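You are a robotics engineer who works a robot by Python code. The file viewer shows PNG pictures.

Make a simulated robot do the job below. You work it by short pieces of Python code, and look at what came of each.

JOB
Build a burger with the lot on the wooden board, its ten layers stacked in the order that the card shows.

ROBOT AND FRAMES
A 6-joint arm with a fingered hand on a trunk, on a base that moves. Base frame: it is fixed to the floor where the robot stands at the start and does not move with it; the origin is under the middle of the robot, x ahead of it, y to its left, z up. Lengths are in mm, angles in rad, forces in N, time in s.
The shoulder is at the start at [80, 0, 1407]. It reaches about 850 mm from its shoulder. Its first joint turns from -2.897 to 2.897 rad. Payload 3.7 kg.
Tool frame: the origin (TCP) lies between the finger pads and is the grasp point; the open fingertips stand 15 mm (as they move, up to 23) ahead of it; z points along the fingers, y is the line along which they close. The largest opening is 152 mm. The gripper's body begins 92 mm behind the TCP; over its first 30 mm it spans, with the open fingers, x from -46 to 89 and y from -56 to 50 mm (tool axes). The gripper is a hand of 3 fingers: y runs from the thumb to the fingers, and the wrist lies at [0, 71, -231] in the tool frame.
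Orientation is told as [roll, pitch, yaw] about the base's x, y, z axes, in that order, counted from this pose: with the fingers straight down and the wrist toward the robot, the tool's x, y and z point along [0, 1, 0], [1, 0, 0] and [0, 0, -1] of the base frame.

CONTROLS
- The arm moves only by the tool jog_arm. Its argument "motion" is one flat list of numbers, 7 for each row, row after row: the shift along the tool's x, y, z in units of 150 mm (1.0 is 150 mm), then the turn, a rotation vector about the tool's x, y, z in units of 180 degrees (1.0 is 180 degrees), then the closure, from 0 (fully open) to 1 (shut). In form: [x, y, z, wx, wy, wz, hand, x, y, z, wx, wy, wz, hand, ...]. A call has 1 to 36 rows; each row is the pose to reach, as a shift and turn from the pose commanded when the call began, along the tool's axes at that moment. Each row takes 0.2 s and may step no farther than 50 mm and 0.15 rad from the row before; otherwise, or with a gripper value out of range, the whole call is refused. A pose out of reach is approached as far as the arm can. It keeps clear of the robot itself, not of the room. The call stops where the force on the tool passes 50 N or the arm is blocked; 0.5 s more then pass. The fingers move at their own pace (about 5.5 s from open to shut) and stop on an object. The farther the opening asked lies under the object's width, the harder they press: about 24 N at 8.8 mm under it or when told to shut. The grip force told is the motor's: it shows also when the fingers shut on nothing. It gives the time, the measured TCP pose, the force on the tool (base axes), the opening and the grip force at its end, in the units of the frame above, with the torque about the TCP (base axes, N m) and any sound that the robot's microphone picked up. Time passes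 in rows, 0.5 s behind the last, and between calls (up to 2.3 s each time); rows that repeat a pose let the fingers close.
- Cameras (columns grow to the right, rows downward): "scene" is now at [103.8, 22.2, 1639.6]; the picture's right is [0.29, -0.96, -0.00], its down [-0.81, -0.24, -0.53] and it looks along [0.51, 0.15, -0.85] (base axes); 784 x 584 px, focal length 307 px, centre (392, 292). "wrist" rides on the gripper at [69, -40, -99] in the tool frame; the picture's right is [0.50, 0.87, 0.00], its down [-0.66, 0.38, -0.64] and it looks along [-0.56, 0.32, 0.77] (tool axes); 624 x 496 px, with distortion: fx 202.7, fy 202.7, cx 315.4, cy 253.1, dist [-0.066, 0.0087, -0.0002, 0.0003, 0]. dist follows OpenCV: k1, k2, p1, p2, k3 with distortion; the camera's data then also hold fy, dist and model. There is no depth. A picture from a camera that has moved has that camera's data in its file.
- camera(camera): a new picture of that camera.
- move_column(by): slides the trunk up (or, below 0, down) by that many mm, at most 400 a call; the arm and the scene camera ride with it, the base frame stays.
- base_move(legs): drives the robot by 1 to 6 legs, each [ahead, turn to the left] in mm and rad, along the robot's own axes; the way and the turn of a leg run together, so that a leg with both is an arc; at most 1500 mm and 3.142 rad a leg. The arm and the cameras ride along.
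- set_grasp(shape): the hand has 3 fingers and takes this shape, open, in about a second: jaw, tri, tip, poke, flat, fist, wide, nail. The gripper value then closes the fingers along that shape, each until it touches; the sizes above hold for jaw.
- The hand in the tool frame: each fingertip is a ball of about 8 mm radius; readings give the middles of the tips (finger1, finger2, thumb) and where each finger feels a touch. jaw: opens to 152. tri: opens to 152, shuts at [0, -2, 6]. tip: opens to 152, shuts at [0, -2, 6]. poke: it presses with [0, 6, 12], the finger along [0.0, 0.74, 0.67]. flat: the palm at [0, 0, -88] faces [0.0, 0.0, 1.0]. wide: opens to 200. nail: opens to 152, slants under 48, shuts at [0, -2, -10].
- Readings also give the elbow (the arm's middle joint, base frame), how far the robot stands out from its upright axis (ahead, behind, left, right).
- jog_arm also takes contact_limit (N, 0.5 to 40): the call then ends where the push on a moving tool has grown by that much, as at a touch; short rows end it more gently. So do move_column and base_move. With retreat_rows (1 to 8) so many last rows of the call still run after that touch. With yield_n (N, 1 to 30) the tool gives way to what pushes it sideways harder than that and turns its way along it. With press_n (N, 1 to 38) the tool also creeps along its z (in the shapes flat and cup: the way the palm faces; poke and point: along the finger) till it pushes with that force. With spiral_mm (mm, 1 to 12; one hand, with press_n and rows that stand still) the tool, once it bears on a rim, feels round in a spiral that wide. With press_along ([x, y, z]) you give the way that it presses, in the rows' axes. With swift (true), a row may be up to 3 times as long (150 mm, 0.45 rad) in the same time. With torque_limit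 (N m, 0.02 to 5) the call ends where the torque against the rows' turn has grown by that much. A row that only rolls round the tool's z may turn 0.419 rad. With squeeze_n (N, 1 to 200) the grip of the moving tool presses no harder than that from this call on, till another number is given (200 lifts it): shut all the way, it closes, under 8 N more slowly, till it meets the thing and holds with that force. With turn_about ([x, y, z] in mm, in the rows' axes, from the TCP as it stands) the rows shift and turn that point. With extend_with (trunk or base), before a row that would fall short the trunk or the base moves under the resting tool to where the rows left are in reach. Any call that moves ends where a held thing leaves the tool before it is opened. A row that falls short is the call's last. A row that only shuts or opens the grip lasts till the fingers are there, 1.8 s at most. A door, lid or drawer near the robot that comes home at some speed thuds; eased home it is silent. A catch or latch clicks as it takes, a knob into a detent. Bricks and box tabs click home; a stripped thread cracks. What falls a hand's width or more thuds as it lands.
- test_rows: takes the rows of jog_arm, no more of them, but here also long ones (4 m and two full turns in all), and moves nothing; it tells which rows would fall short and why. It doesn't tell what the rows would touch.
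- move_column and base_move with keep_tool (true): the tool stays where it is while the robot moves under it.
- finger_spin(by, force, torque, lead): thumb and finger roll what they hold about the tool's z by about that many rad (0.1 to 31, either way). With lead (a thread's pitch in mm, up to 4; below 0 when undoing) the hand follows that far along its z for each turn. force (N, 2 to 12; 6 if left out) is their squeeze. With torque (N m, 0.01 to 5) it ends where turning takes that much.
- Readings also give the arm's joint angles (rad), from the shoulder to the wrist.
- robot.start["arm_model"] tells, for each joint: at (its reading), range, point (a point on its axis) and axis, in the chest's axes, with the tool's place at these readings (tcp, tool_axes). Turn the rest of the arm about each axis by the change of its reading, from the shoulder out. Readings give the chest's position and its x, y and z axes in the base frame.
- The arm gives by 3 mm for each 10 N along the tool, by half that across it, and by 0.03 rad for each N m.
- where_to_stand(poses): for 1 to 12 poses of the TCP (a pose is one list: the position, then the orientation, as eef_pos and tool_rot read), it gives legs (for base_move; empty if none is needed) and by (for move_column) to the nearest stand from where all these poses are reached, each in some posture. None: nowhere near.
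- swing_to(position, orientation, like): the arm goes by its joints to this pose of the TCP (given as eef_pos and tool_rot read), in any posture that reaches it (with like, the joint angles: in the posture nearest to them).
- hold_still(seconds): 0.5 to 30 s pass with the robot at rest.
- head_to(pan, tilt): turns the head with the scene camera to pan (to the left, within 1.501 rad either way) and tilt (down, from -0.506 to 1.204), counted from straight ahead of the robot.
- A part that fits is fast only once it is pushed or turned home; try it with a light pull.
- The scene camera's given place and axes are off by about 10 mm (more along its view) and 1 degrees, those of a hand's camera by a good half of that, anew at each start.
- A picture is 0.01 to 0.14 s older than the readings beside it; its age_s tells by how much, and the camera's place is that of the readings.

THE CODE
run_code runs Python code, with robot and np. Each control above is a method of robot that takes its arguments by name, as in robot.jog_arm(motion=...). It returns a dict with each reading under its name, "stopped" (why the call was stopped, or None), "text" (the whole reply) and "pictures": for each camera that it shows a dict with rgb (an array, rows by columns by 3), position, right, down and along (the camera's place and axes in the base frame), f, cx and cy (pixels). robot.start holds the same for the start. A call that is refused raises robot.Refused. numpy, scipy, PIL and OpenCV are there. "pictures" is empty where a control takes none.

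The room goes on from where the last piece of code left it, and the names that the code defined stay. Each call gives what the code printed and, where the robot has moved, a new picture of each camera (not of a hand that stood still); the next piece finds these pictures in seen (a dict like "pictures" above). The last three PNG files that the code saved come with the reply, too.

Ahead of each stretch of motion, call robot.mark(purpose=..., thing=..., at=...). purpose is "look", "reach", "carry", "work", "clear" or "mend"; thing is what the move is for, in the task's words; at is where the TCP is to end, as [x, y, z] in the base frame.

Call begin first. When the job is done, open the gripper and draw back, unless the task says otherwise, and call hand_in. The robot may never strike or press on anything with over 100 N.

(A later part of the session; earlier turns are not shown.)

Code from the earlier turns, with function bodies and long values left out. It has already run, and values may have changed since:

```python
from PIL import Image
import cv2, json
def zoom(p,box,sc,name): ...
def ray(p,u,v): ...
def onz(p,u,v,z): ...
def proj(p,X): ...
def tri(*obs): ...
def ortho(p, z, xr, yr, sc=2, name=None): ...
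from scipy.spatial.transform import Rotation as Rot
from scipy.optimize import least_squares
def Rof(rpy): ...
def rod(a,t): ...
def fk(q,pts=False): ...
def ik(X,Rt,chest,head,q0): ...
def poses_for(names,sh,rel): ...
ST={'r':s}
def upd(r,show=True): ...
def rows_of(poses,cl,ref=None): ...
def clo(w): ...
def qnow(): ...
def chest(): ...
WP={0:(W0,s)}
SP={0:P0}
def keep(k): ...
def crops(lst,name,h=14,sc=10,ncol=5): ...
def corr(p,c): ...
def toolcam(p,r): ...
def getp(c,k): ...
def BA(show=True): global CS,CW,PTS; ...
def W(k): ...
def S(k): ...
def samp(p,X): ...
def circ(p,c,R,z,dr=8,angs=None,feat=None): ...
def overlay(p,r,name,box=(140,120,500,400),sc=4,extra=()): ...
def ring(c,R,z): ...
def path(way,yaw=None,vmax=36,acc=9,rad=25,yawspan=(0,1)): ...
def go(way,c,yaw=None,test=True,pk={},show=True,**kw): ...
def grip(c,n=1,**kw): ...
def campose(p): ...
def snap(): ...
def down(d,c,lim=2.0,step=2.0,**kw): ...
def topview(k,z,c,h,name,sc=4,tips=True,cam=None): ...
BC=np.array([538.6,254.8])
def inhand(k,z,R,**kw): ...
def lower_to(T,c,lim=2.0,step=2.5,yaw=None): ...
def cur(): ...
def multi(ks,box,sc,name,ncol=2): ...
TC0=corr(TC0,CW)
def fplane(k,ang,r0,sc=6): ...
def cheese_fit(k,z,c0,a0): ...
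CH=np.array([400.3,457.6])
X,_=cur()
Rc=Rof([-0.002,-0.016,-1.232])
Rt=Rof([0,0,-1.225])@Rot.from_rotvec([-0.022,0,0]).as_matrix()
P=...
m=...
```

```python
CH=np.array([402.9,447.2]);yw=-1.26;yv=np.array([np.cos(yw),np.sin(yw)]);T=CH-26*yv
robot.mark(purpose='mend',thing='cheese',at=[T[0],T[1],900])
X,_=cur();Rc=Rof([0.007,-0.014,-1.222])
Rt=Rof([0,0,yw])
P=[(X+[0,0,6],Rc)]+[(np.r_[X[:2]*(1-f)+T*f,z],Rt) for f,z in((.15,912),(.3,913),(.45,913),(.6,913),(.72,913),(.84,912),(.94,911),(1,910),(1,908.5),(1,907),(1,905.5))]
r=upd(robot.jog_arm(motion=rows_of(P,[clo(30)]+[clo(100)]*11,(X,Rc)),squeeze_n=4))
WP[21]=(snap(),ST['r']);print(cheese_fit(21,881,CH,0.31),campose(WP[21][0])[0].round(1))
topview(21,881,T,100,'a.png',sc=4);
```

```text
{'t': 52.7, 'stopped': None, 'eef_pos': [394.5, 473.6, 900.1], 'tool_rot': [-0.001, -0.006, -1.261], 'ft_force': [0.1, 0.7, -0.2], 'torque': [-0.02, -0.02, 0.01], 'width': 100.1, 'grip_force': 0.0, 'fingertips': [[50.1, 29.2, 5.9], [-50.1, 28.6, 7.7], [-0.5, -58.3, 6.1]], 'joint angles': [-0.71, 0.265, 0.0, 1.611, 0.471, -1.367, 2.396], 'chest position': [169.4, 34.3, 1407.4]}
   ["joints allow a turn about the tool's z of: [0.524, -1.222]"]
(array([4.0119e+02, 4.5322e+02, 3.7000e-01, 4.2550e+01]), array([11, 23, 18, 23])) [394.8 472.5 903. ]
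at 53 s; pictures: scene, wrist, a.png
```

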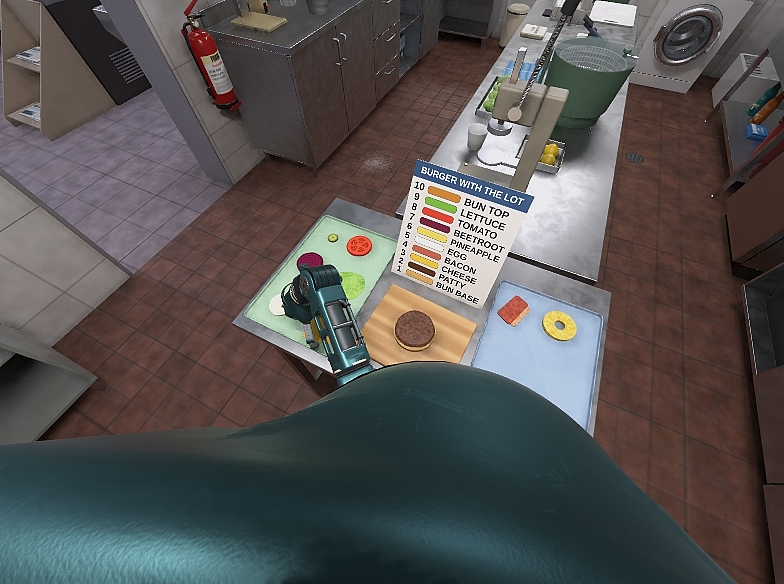

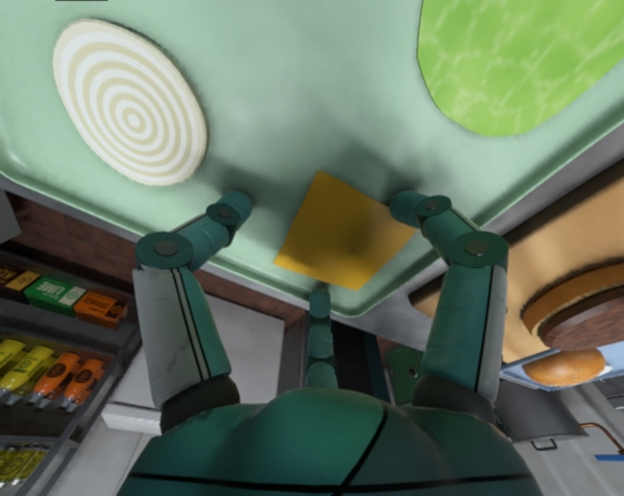

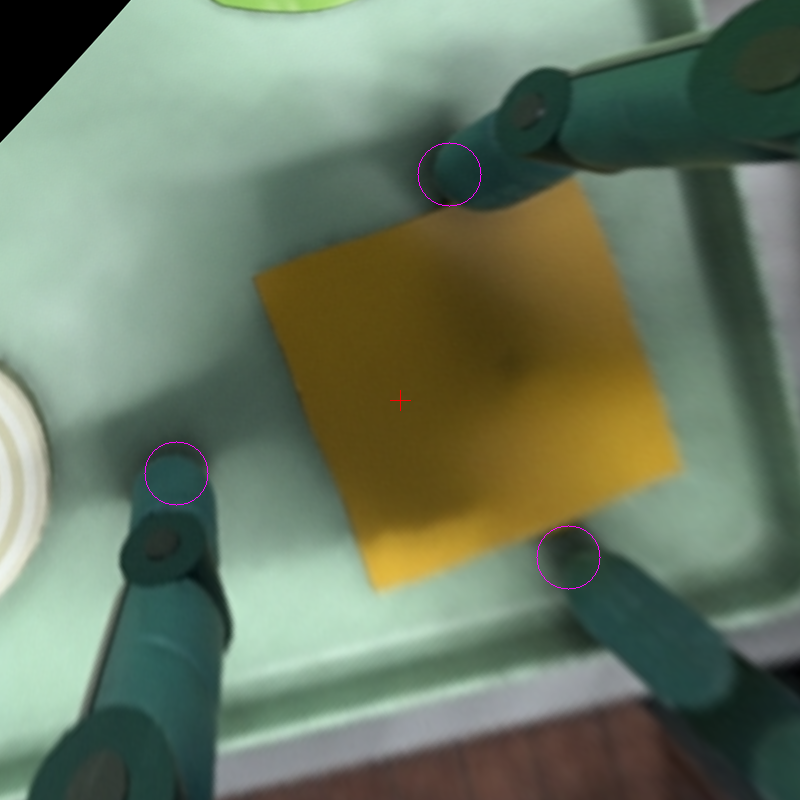

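```python
CH=np.array([401.2,453.2]);yw=-1.20;yv=np.array([np.cos(yw),np.sin(yw)]);T=CH-26*yv
X,Rc=campose(WP[21][0]);Rc=Rof([-0.001,-0.005,-1.261]);Rt=Rof([0,0,yw])
P=[(np.r_[X[:2]*.4+T*.6,X[2]],Rt),(np.r_[T,X[2]-0.7],Rt)]
r=upd(robot.jog_arm(motion=rows_of(P,clo(100),(X,Rc))))
m=[0,0,0,0,0,0,clo(100)]*4
for w in(96,92,88,84,80,76,72): m+=[0,0,0,0,0,0,clo(w)]
r=upd(robot.jog_arm(motion=m,press_n=4))
WP[22]=(snap(),ST['r'])
multi([21,22],(210,145,440,320),4,'a.png')
```

```text
{'t': 53.4, 'stopped': None, 'eef_pos': [394.1, 479.0, 901.3], 'tool_rot': [-0.001, -0.003, -1.197], 'ft_force': [0.4, -0.4, 0.2], 'torque': [-0.02, 0.0, -0.02], 'width': 100.1, 'grip_force': 0.1, 'fingertips': [[50.1, 29.2, 5.9], [-50.1, 28.6, 7.7], [-0.5, -58.3, 6.1]], 'joint angles': [-0.71, 0.284, 0.0, 1.583, 0.506, -1.384, 2.335], 'chest position': [169.5, 34.5, 1407.4]}
   ["joints allow a turn about the tool's z of: [0.524, -1.222]"]
{'t': 56.5, 'stopped': None, 'eef_pos': [393.0, 480.2, 899.9], 'tool_rot': [-0.001, -0.001, -1.199], 'ft_force': [0.7, 0.3, 2.4], 'torque': [0.08, -0.02, 0.01], 'width': 66.3, 'grip_force': 2.2, 'fingertips': [[32.6, 19.3, 5.7], [-33.2, 19.0, 4.9], [-0.7, -41.7, 6.7]], 'joint angles': [-0.712, 0.283, 0.0, 1.576, 0.506, -1.374, 2.334], 'chest position': [169.4, 34.2, 1407.4]}
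   ['mean force: [0.11, -0.54, 3.7]', 'touch: [[31.9, 17.8, 15.3], -, [-0.2, -44.5, 15.2]]', "joints allow a turn about the tool's z of: [0.524, -1.222]"]
at 57 s; pictures: scene, wrist, a.png
```

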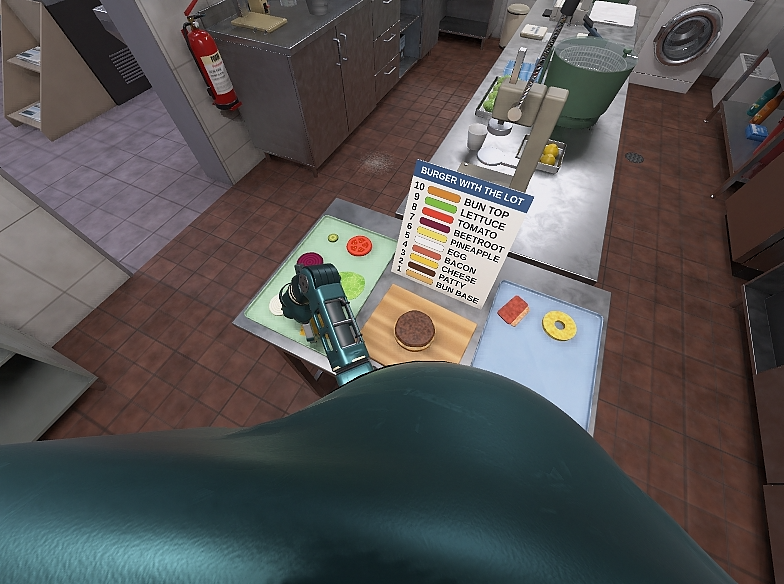

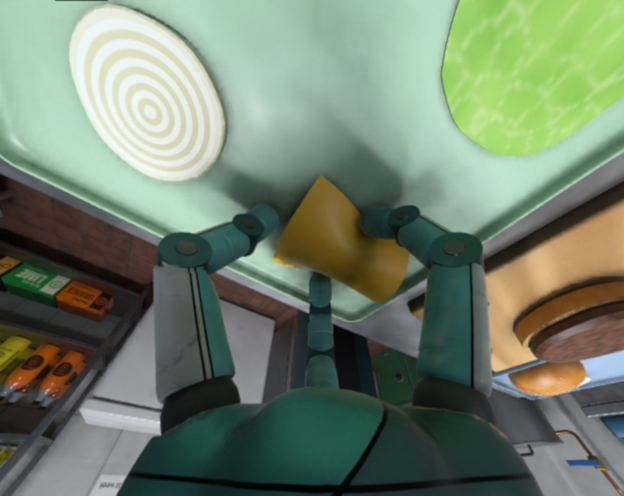

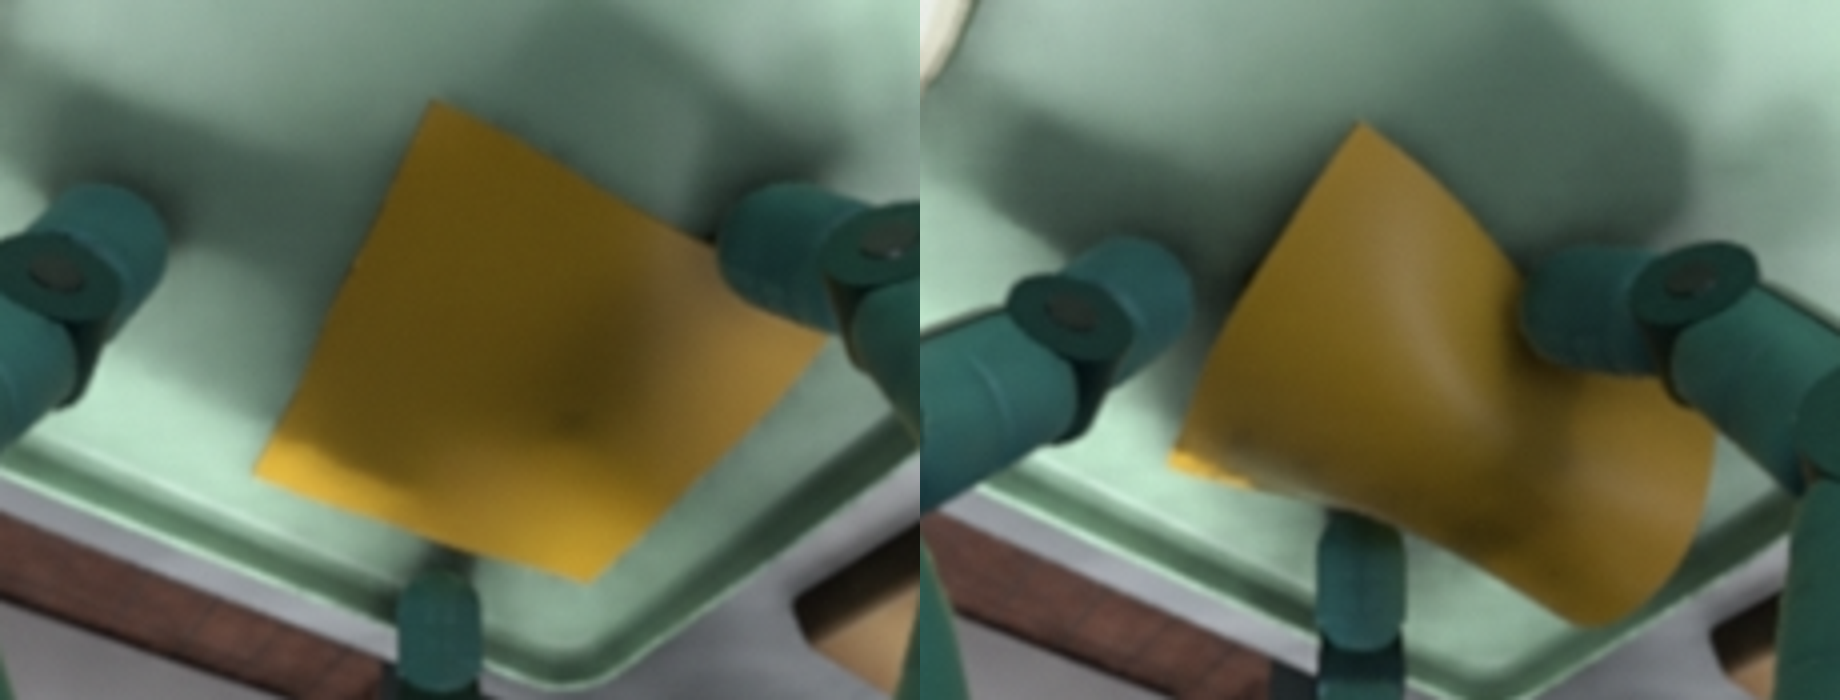

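```python
m=[]
for w in(68,64,60,56,52,48,44): m+=[0,0,0,0,0,0,clo(w)]
r=upd(robot.jog_arm(motion=m,press_n=3))
WP[23]=(snap(),ST['r'])
multi([22,23],(210,145,440,340),4,'a.png')
```

```text
{'t': 59.3, 'stopped': None, 'eef_pos': [392.2, 479.7, 898.5], 'tool_rot': [0.0, 0.002, -1.199], 'ft_force': [0.0, 1.2, 2.0], 'torque': [0.1, 0.02, 0.0], 'width': 44.8, 'grip_force': 3.9, 'fingertips': [[22.4, 12.9, 3.9], [-22.2, 13.6, 5.1], [0.0, -29.0, 4.6]], 'joint angles': [-0.71, 0.278, 0.0, 1.581, 0.508, -1.372, 2.332], 'chest position': [169.3, 34.3, 1407.4]}
   ['mean force: [0.16, 0.24, 2.7]', 'touch: [-, -, [0.2, -31.3, 14.0]]', "joints allow a turn about the tool's z of: [0.524, -1.222]"]
at 60 s; pictures: scene, wrist, a.png
```

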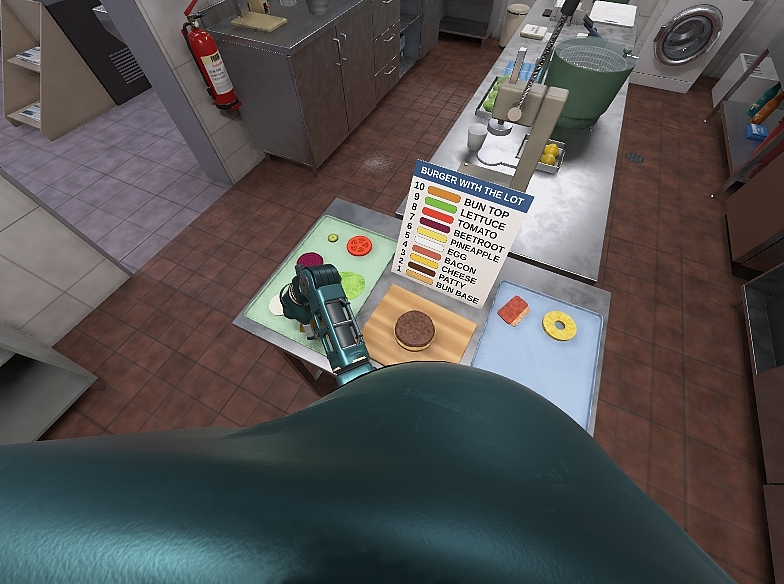

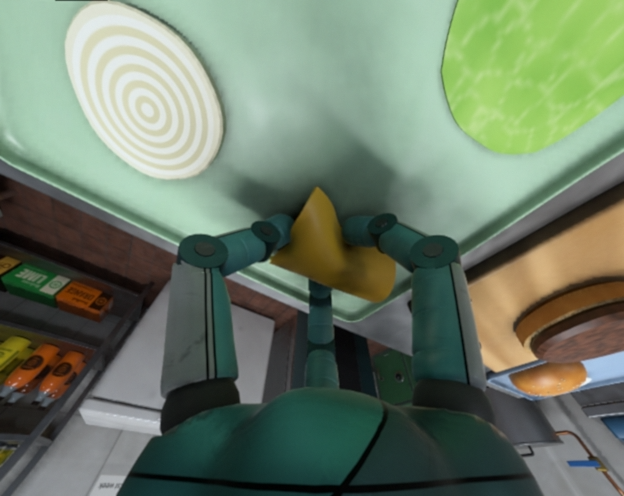

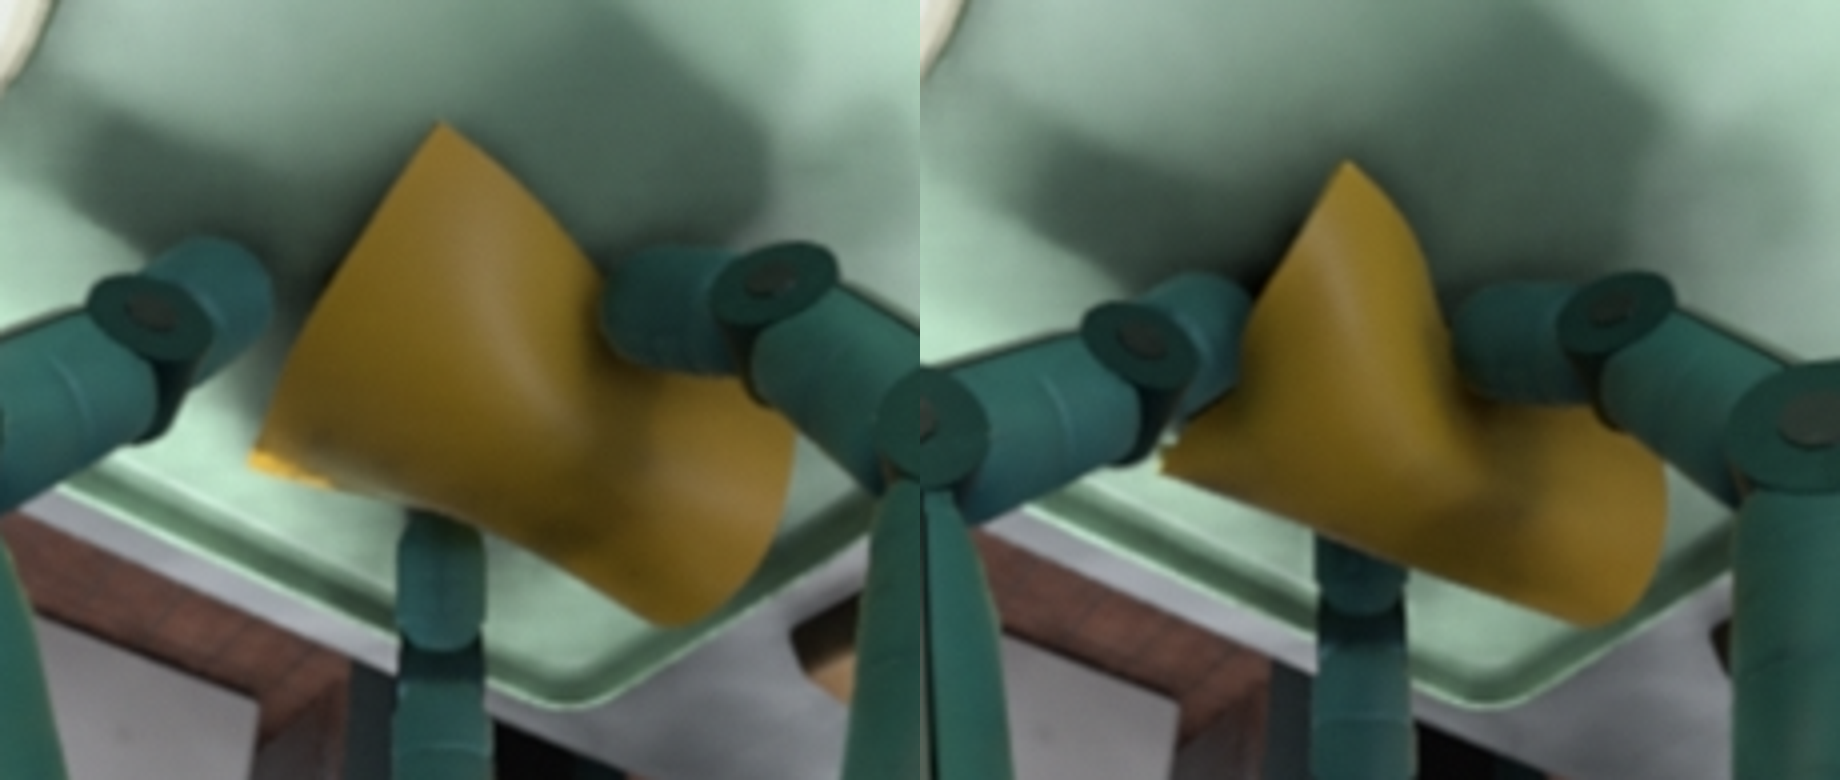

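```python
m=[]
for w in(40,36,32,28): m+=[0,0,0,0,0,0,clo(w)]
r=upd(robot.jog_arm(motion=m))
WP[24]=(snap(),ST['r'])
robot.mark(purpose='carry',thing='cheese',at=[BC[0],BC[1],950])
m=[]
for d in(3,8,15,23,30): m+=[0,0,-d/150,0,0,0,clo(28)]
r=upd(robot.jog_arm(motion=m))
WP[25]=(snap(),ST['r'])
multi([24,25],(210,145,440,340),4,'a.png')
```

```text
{'t': 60.9, 'stopped': None, 'eef_pos': [392.4, 479.7, 898.7], 'tool_rot': [0.0, 0.002, -1.199], 'ft_force': [-0.7, 0.9, 1.6], 'torque': [0.02, 0.04, -0.01], 'width': 31.4, 'grip_force': 4.1, 'fingertips': [[16.3, 10.3, 3.4], [-16.2, 9.3, 3.5], [0.5, -21.8, 4.6]], 'joint angles': [-0.71, 0.278, 0.0, 1.581, 0.508, -1.374, 2.332], 'chest position': [169.2, 34.1, 1407.4]}
   ['mean force: [-0.36, 0.55, 1.66]', 'touch: [-, -, [0.1, -23.2, 13.9]]', "joints allow a turn about the tool's z of: [0.524, -1.222]"]
{'t': 62.3, 'stopped': 'stopped in row 5: the held thing left the tool; the commanded pose is now the measured one', 'eef_pos': [392.2, 478.0, 927.6], 'tool_rot': [0.0, 0.001, -1.199], 'ft_force': [-0.2, 0.6, -0.2], 'torque': [0.0, 0.01, 0.01], 'width': 27.4, 'grip_force': 0.1, 'fingertips': [[18.9, 11.9, 5.7], [-19.2, 10.9, 6.4], [0.4, -22.0, 5.9]], 'joint angles': [-0.71, 0.295, 0.0, 1.67, 0.499, -1.464, 2.382], 'chest position': [169.4, 34.3, 1407.4]}
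   ["joints allow a turn about the tool's z of: [0.524, -1.047]", 'stopped in row 5: the held thing left the tool; the commanded pose is now the measured one']
at 62 s; pictures: scene, wrist, a.png
```

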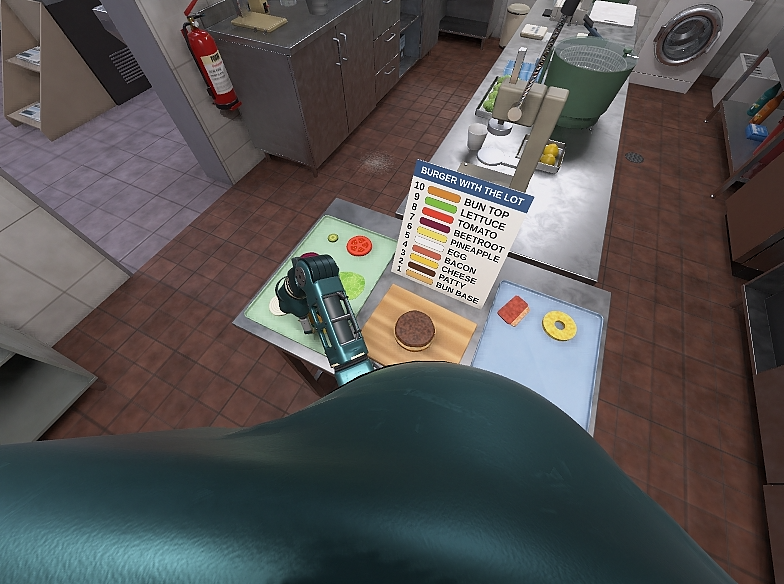

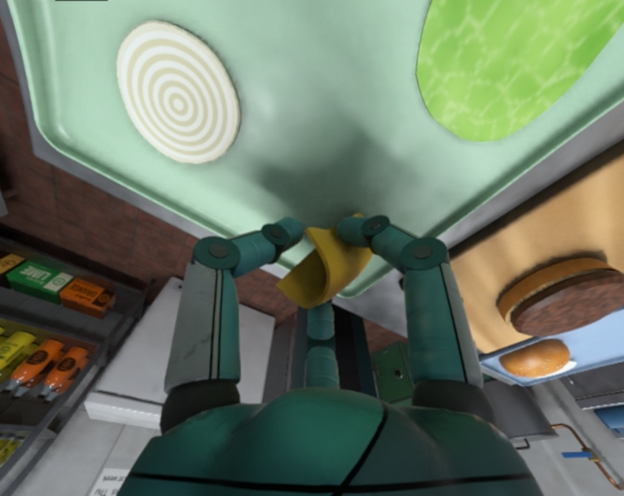

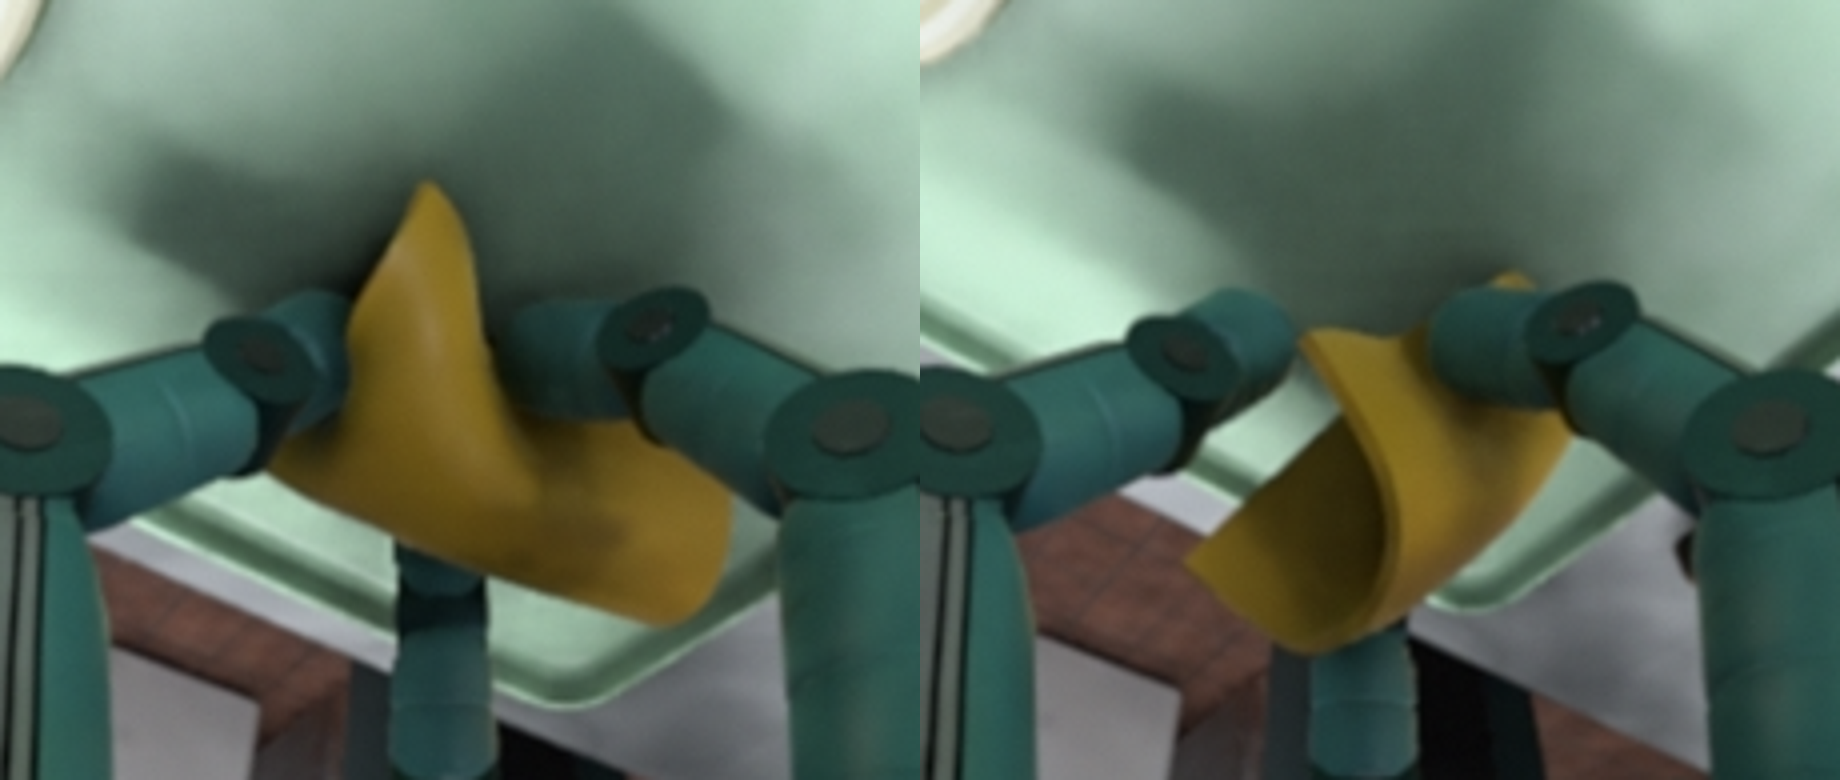

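```python
keep(26)
def mirror_tri(a,b):
    o1,d1=ray(TC0,*a);o2,d2=ray(TC0,*b);M=np.diag([-1,1,1.]);o2,d2=M@o2,M@d2
    t=np.linalg.lstsq(np.c_[d1,-d2],o2-o1,rcond=None)[0];return (o1+t[0]*d1).round(1),(o2+t[1]*d2).round(1)
def onx(u,v,x):
    o,d=ray(TC0,u,v);return (o+d*(x-o[0])/d[0]).round(1)
print(mirror_tri((306.3,228.8),(276.3,286.8)))
for x in(10,15,20,25):print('far corner',onx(358.8,213,x))
for uv in[(326,285),(322,298),(335,299),(350,284),(365,265),(372,253)]:print('crest',uv,onx(*uv,0),onx(*uv,-8))
def sideview(k,x,name=None,sc=7,yr=(-60,80),zr=(-55,65)):
    ys=np.arange(*yr,1/sc);zs=np.arange(*zr,1/sc);Z,Y=np.meshgrid(zs,ys,indexing='ij')
    uv=(proj(TC0,np.c_[np.full(Z.size,x),Y.ravel(),Z.ravel()])-0.5).astype(np.float32)
    im=cv2.remap(np.ascontiguousarray(WP[k][0]['rgb']),uv[:,0].reshape(Z.shape),uv[:,1].reshape(Z.shape),cv2.INTER_CUBIC)
    im=(255*(im/255.)**0.75).astype(np.uint8)
    for z in range(-40,61,20):cv2.line(im,(0,(z-zr[0])*sc),(2000,(z-zr[0])*sc),(255,0,255),1);cv2.putText(im,str(z),(2,(z-zr[0])*sc-2),0,0.5,(255,0,0),1)
    for y in range(-40,80,20):cv2.line(im,((y-yr[0])*sc,0),((y-yr[0])*sc,2000),(255,0,255),1);cv2.putText(im,str(y),((y-yr[0])*sc+2,14),0,0.5,(255,0,0),1)
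    if name:Image.fromarray(im).save(name)
    return im
sideview(26,14,'a.png');multi([25,26],(250,180,410,330),5,'b.png');zoom(SP[26],(280,280,360,360),10,'c.png')
```

```text
(array([ 23.4, -22.2, -17.2]), array([ 23.3, -18.7, -18.2]))
far corner [10.  39.  75.4]
far corner [15.  32.3 61.4]
far corner [20.  25.7 47.5]
far corner [25.  19.1 33.6]
crest (326, 285) [  0.    3.2 -24.8] [ -8.    8.4 -16.4]
crest (322, 298) [  0.    0.3 -35. ] [ -8.    5.2 -27.8]
crest (335, 299) [  0.    8.6 -32.5] [ -8.   14.5 -25. ]
crest (350, 284) [  0.   21.3 -16.1] [-8.  28.5 -6.9]
crest (365, 265) [ 0.  39.5 10.8] [-8.  48.7 23.1]
crest (372, 253) [ 0.  52.2 32.6] [-8.  62.8 47.2]
at 62 s; pictures: a.png, b.png, c.png
```

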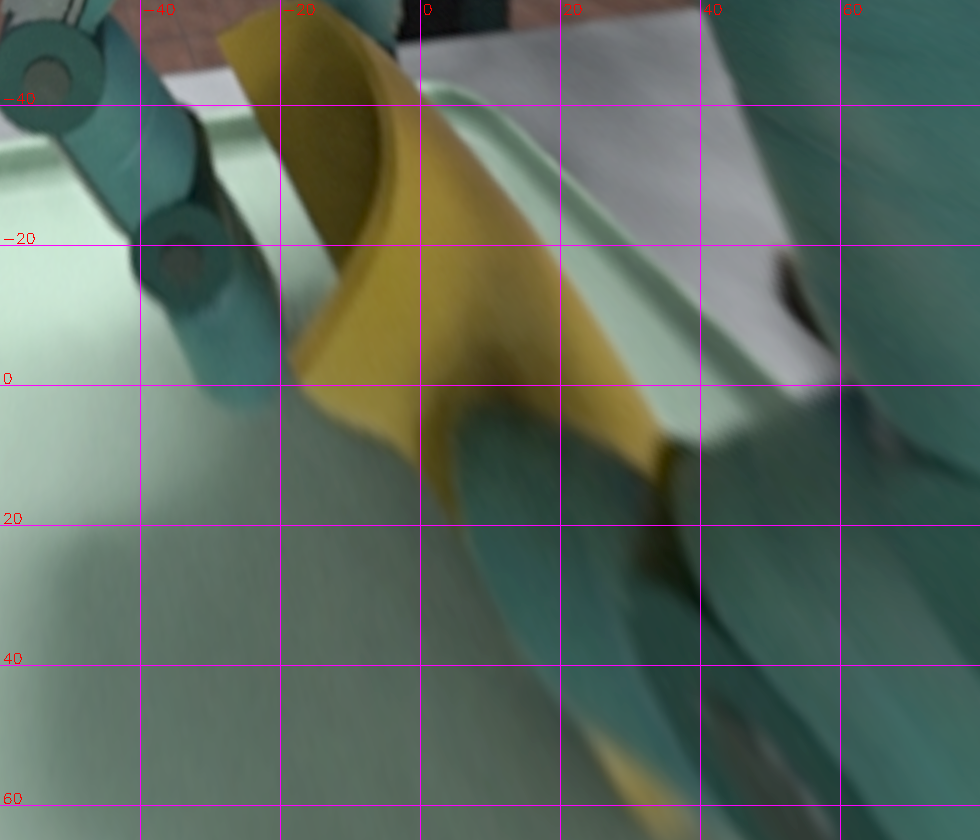

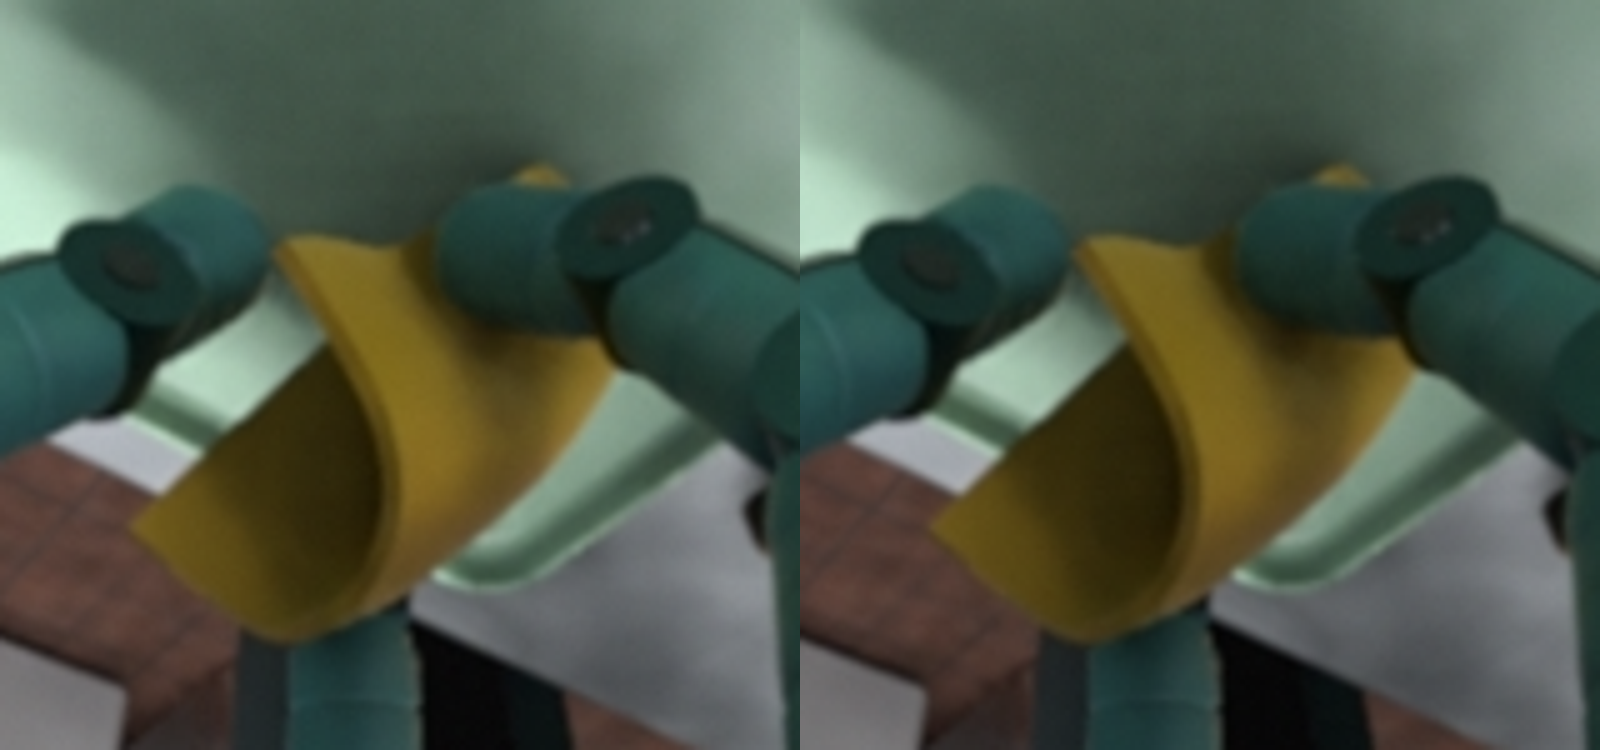

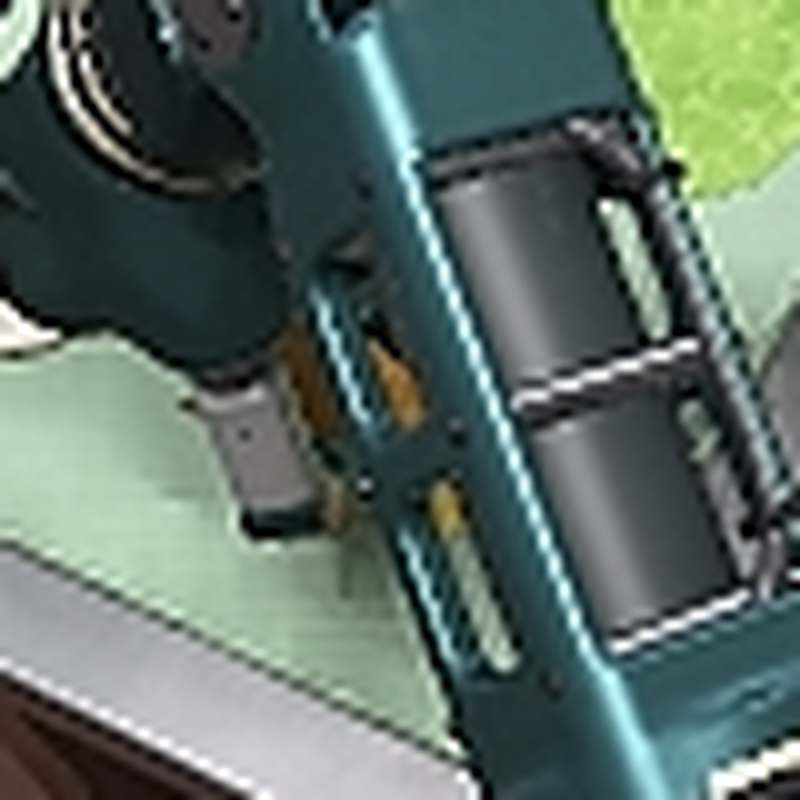

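```python
yw=-1.9;yv=np.array([np.cos(yw),np.sin(yw)]);T=BC+4*yv
robot.mark(purpose='carry',thing='cheese',at=[T[0],T[1],950])
X=cur()[0]
r=go([[X[0],X[1],965],[X[0]+(T[0]-X[0])*.35,X[1]+(T[1]-X[1])*.35,998],[*T,998],[*T,985]],clo(22),yaw=yw,pk=dict(vmax=22,acc=4))
WP[27]=(snap(),ST['r']);multi([26,27],(230,150,420,330),4,'b.png')
```

```text
{'t': 66.5, 'stopped': None, 'eef_pos': [538.3, 252.6, 984.1], 'tool_rot': [0.001, 0.0, -1.897], 'ft_force': [-0.1, -0.4, -0.1], 'torque': [-0.03, 0.01, 0.0], 'width': 22.3, 'grip_force': 0.0, 'fingertips': [[16.7, 9.2, 6.1], [-16.9, 9.9, 6.1], [0.7, -18.7, 6.0]], 'joint angles': [-0.021, 0.115, 0.0, 2.162, 0.499, -1.737, 2.536], 'chest position': [169.3, 34.3, 1407.4]}
   ["joints allow a turn about the tool's z of: [0.524, -0.524]"]
at 67 s; pictures: scene, wrist, b.png
```

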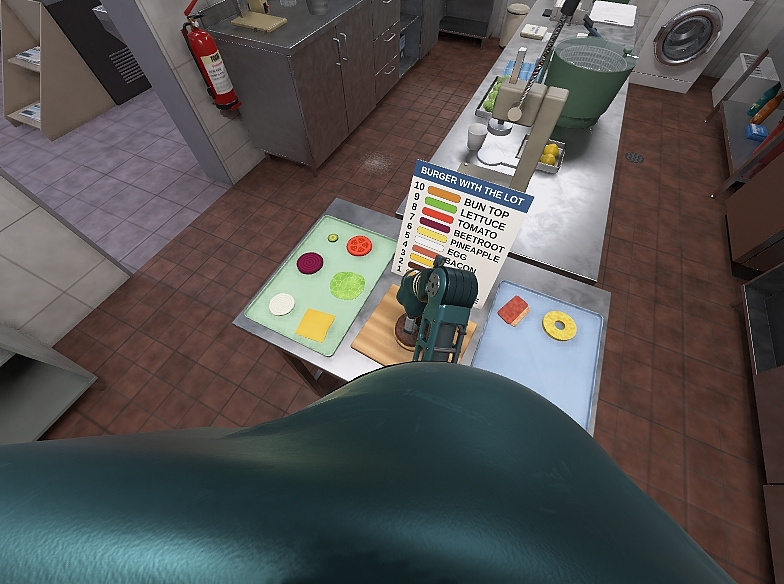

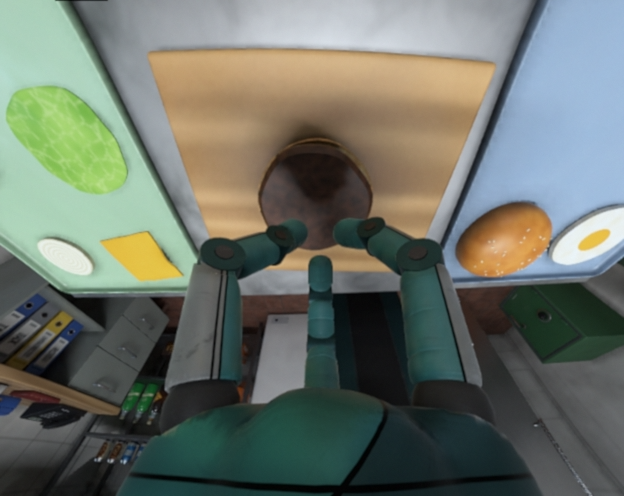

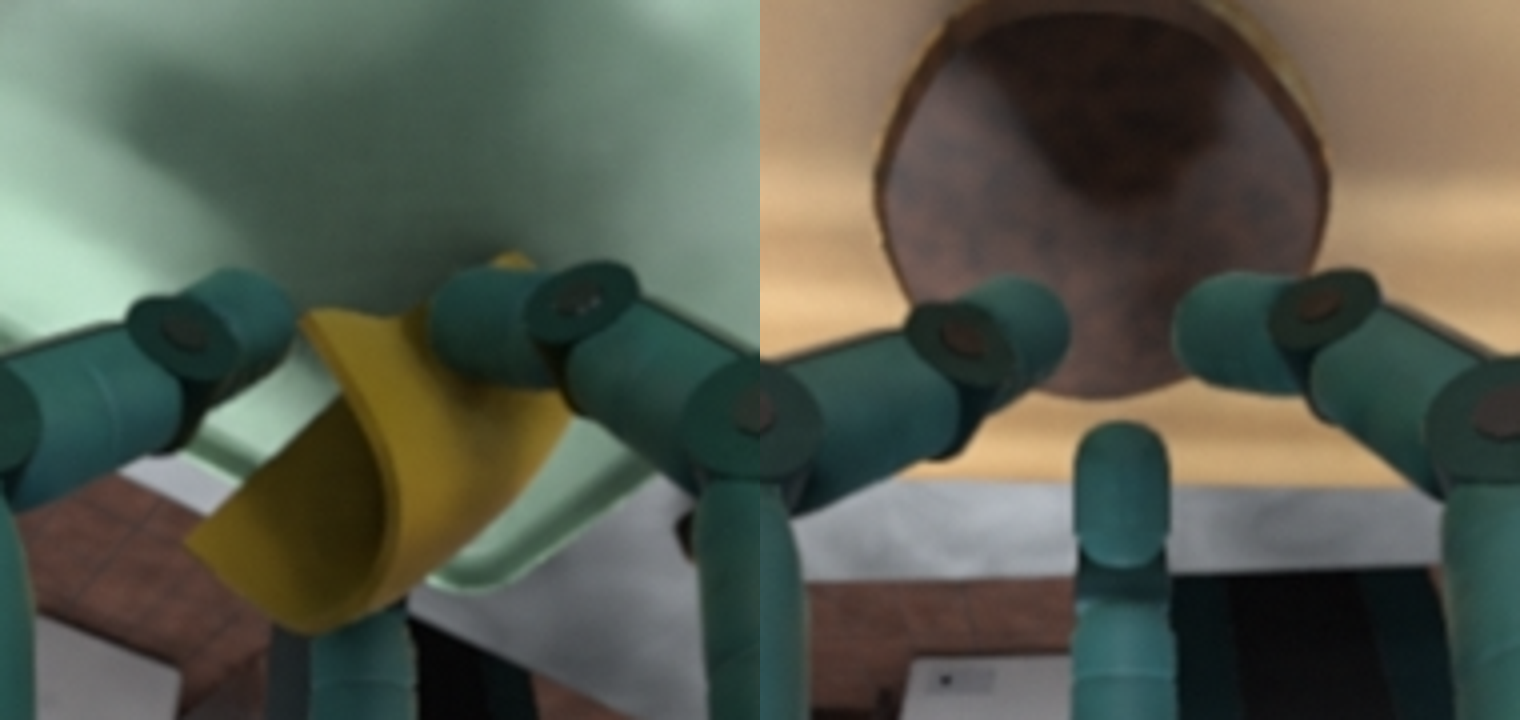

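```python
keep(27)
Image.fromarray(np.hstack([topview(27,881,(385,460),100,None,sc=4),topview(27,881,(385,460),100,None,sc=4,cam=S(27))])).save('a.png')
zoom(W(27),(80,210,220,310),9,'b.png')
```

```text
at 67 s; pictures: a.png, b.png
```

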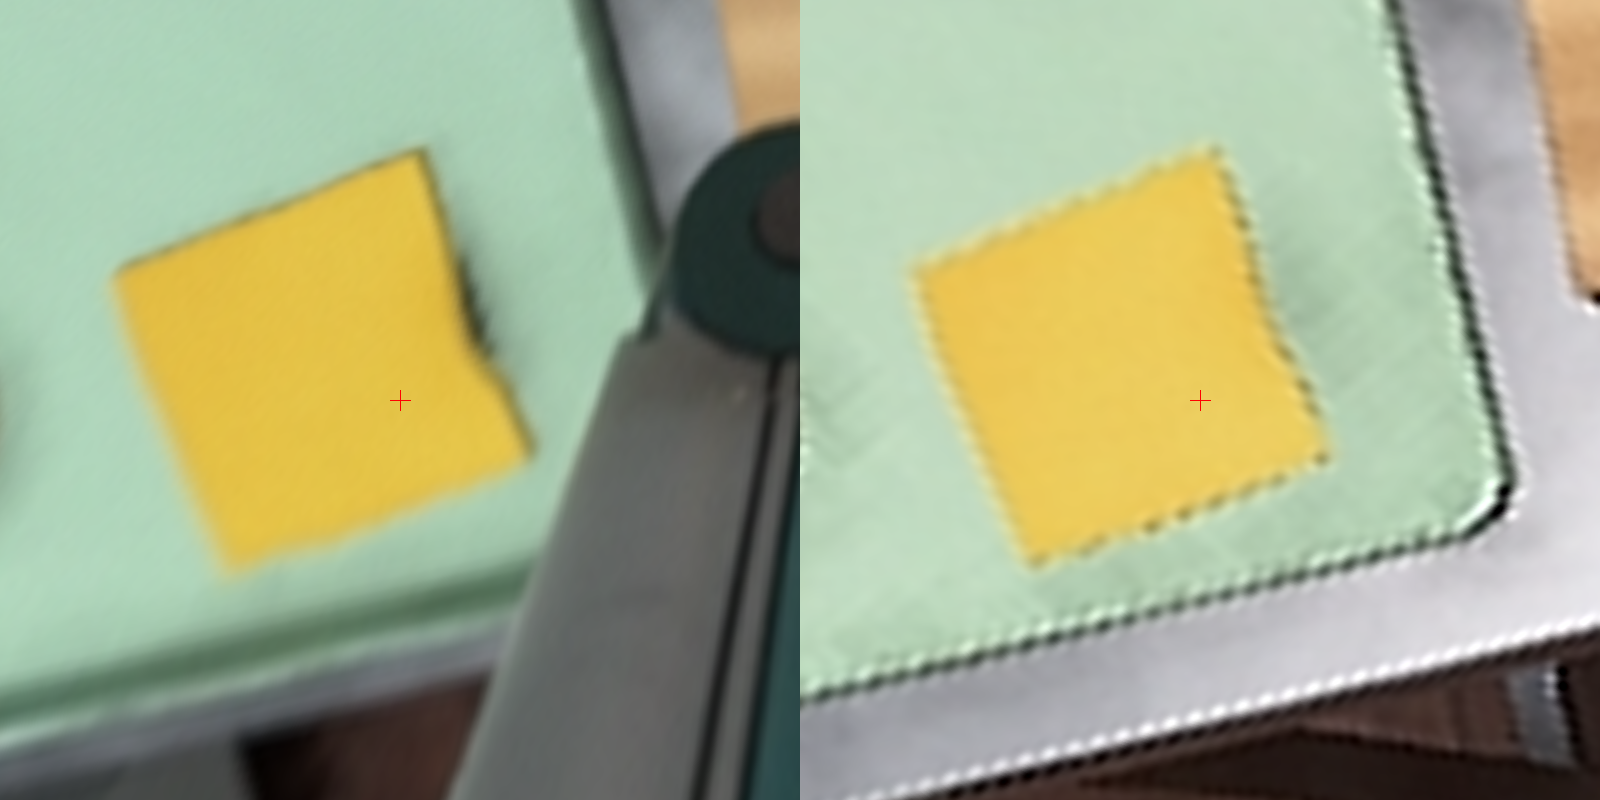

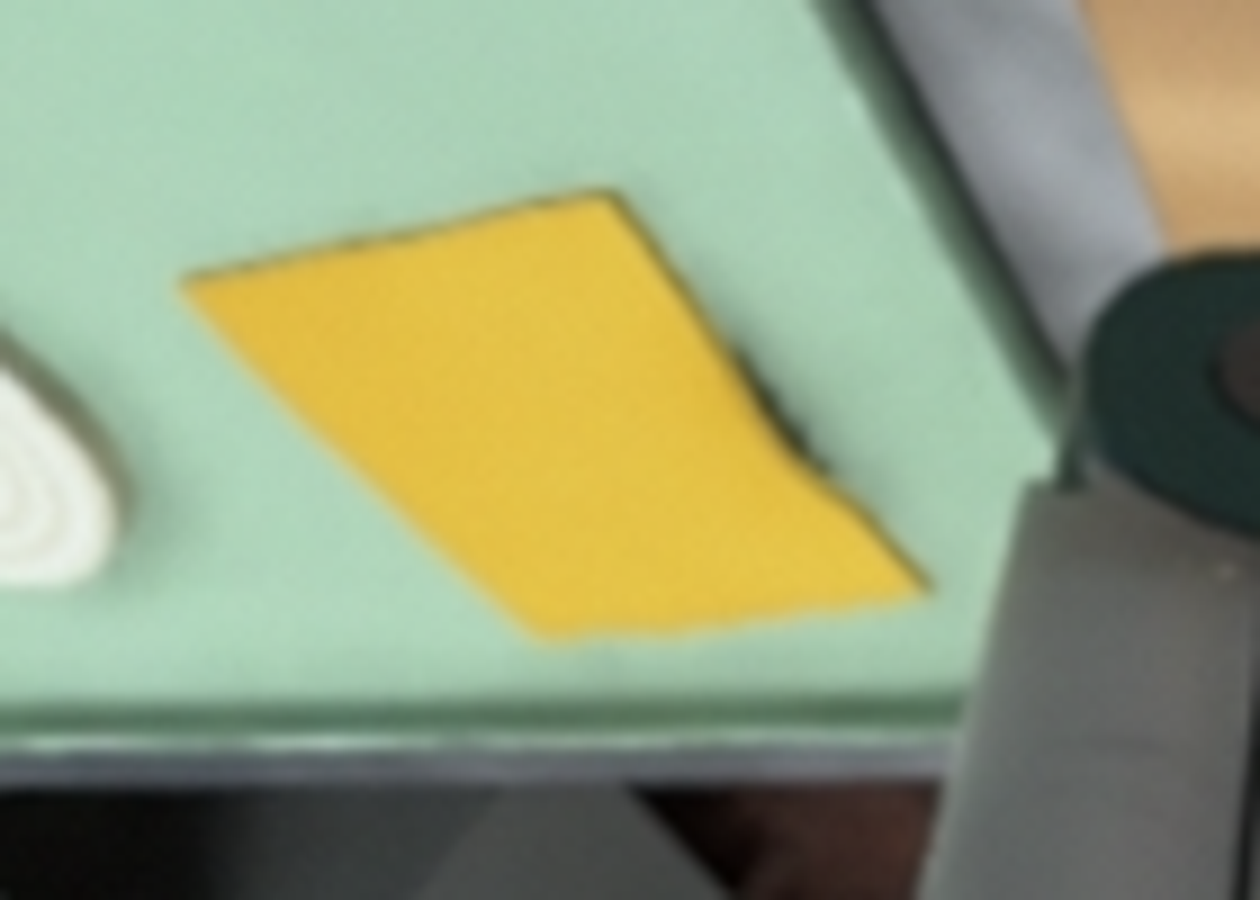

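```python
CH=np.array([394.3,479.]);yw=-1.21
robot.mark(purpose='mend',thing='cheese',at=[394,479,900])
X=cur()[0]
r=go([[*CH,975],[*CH,908]],clo(102),yaw=yw,pk=dict(vmax=34,acc=7,rad=45),squeeze_n=4)
WP[28]=(snap(),ST['r']);print(cheese_fit(28,881,CH,0.36),campose(WP[28][0])[0].round(1))
topview(28,881,CH,100,'a.png',sc=4);
```

```text
{'t': 69.8, 'stopped': None, 'eef_pos': [394.4, 479.4, 909.0], 'tool_rot': [0.0, 0.002, -1.211], 'ft_force': [0.2, 0.4, 0.7], 'torque': [-0.02, 0.0, 0.03], 'width': 101.0, 'grip_force': 0.1, 'fingertips': [[50.6, 29.0, 5.3], [-51.1, 29.1, 6.3], [0.4, -58.9, 7.0]], 'joint angles': [-0.707, 0.286, 0.0, 1.609, 0.501, -1.401, 2.356], 'chest position': [169.5, 34.3, 1407.4]}
   ["joints allow a turn about the tool's z of: [0.524, -1.222]"]
(array([3.9373e+02, 4.7444e+02, 3.6000e-01, 4.1900e+01]), array([18, 16, 22, 22])) [394.7 477.  909.3]
at 70 s; pictures: scene, wrist, a.png
```

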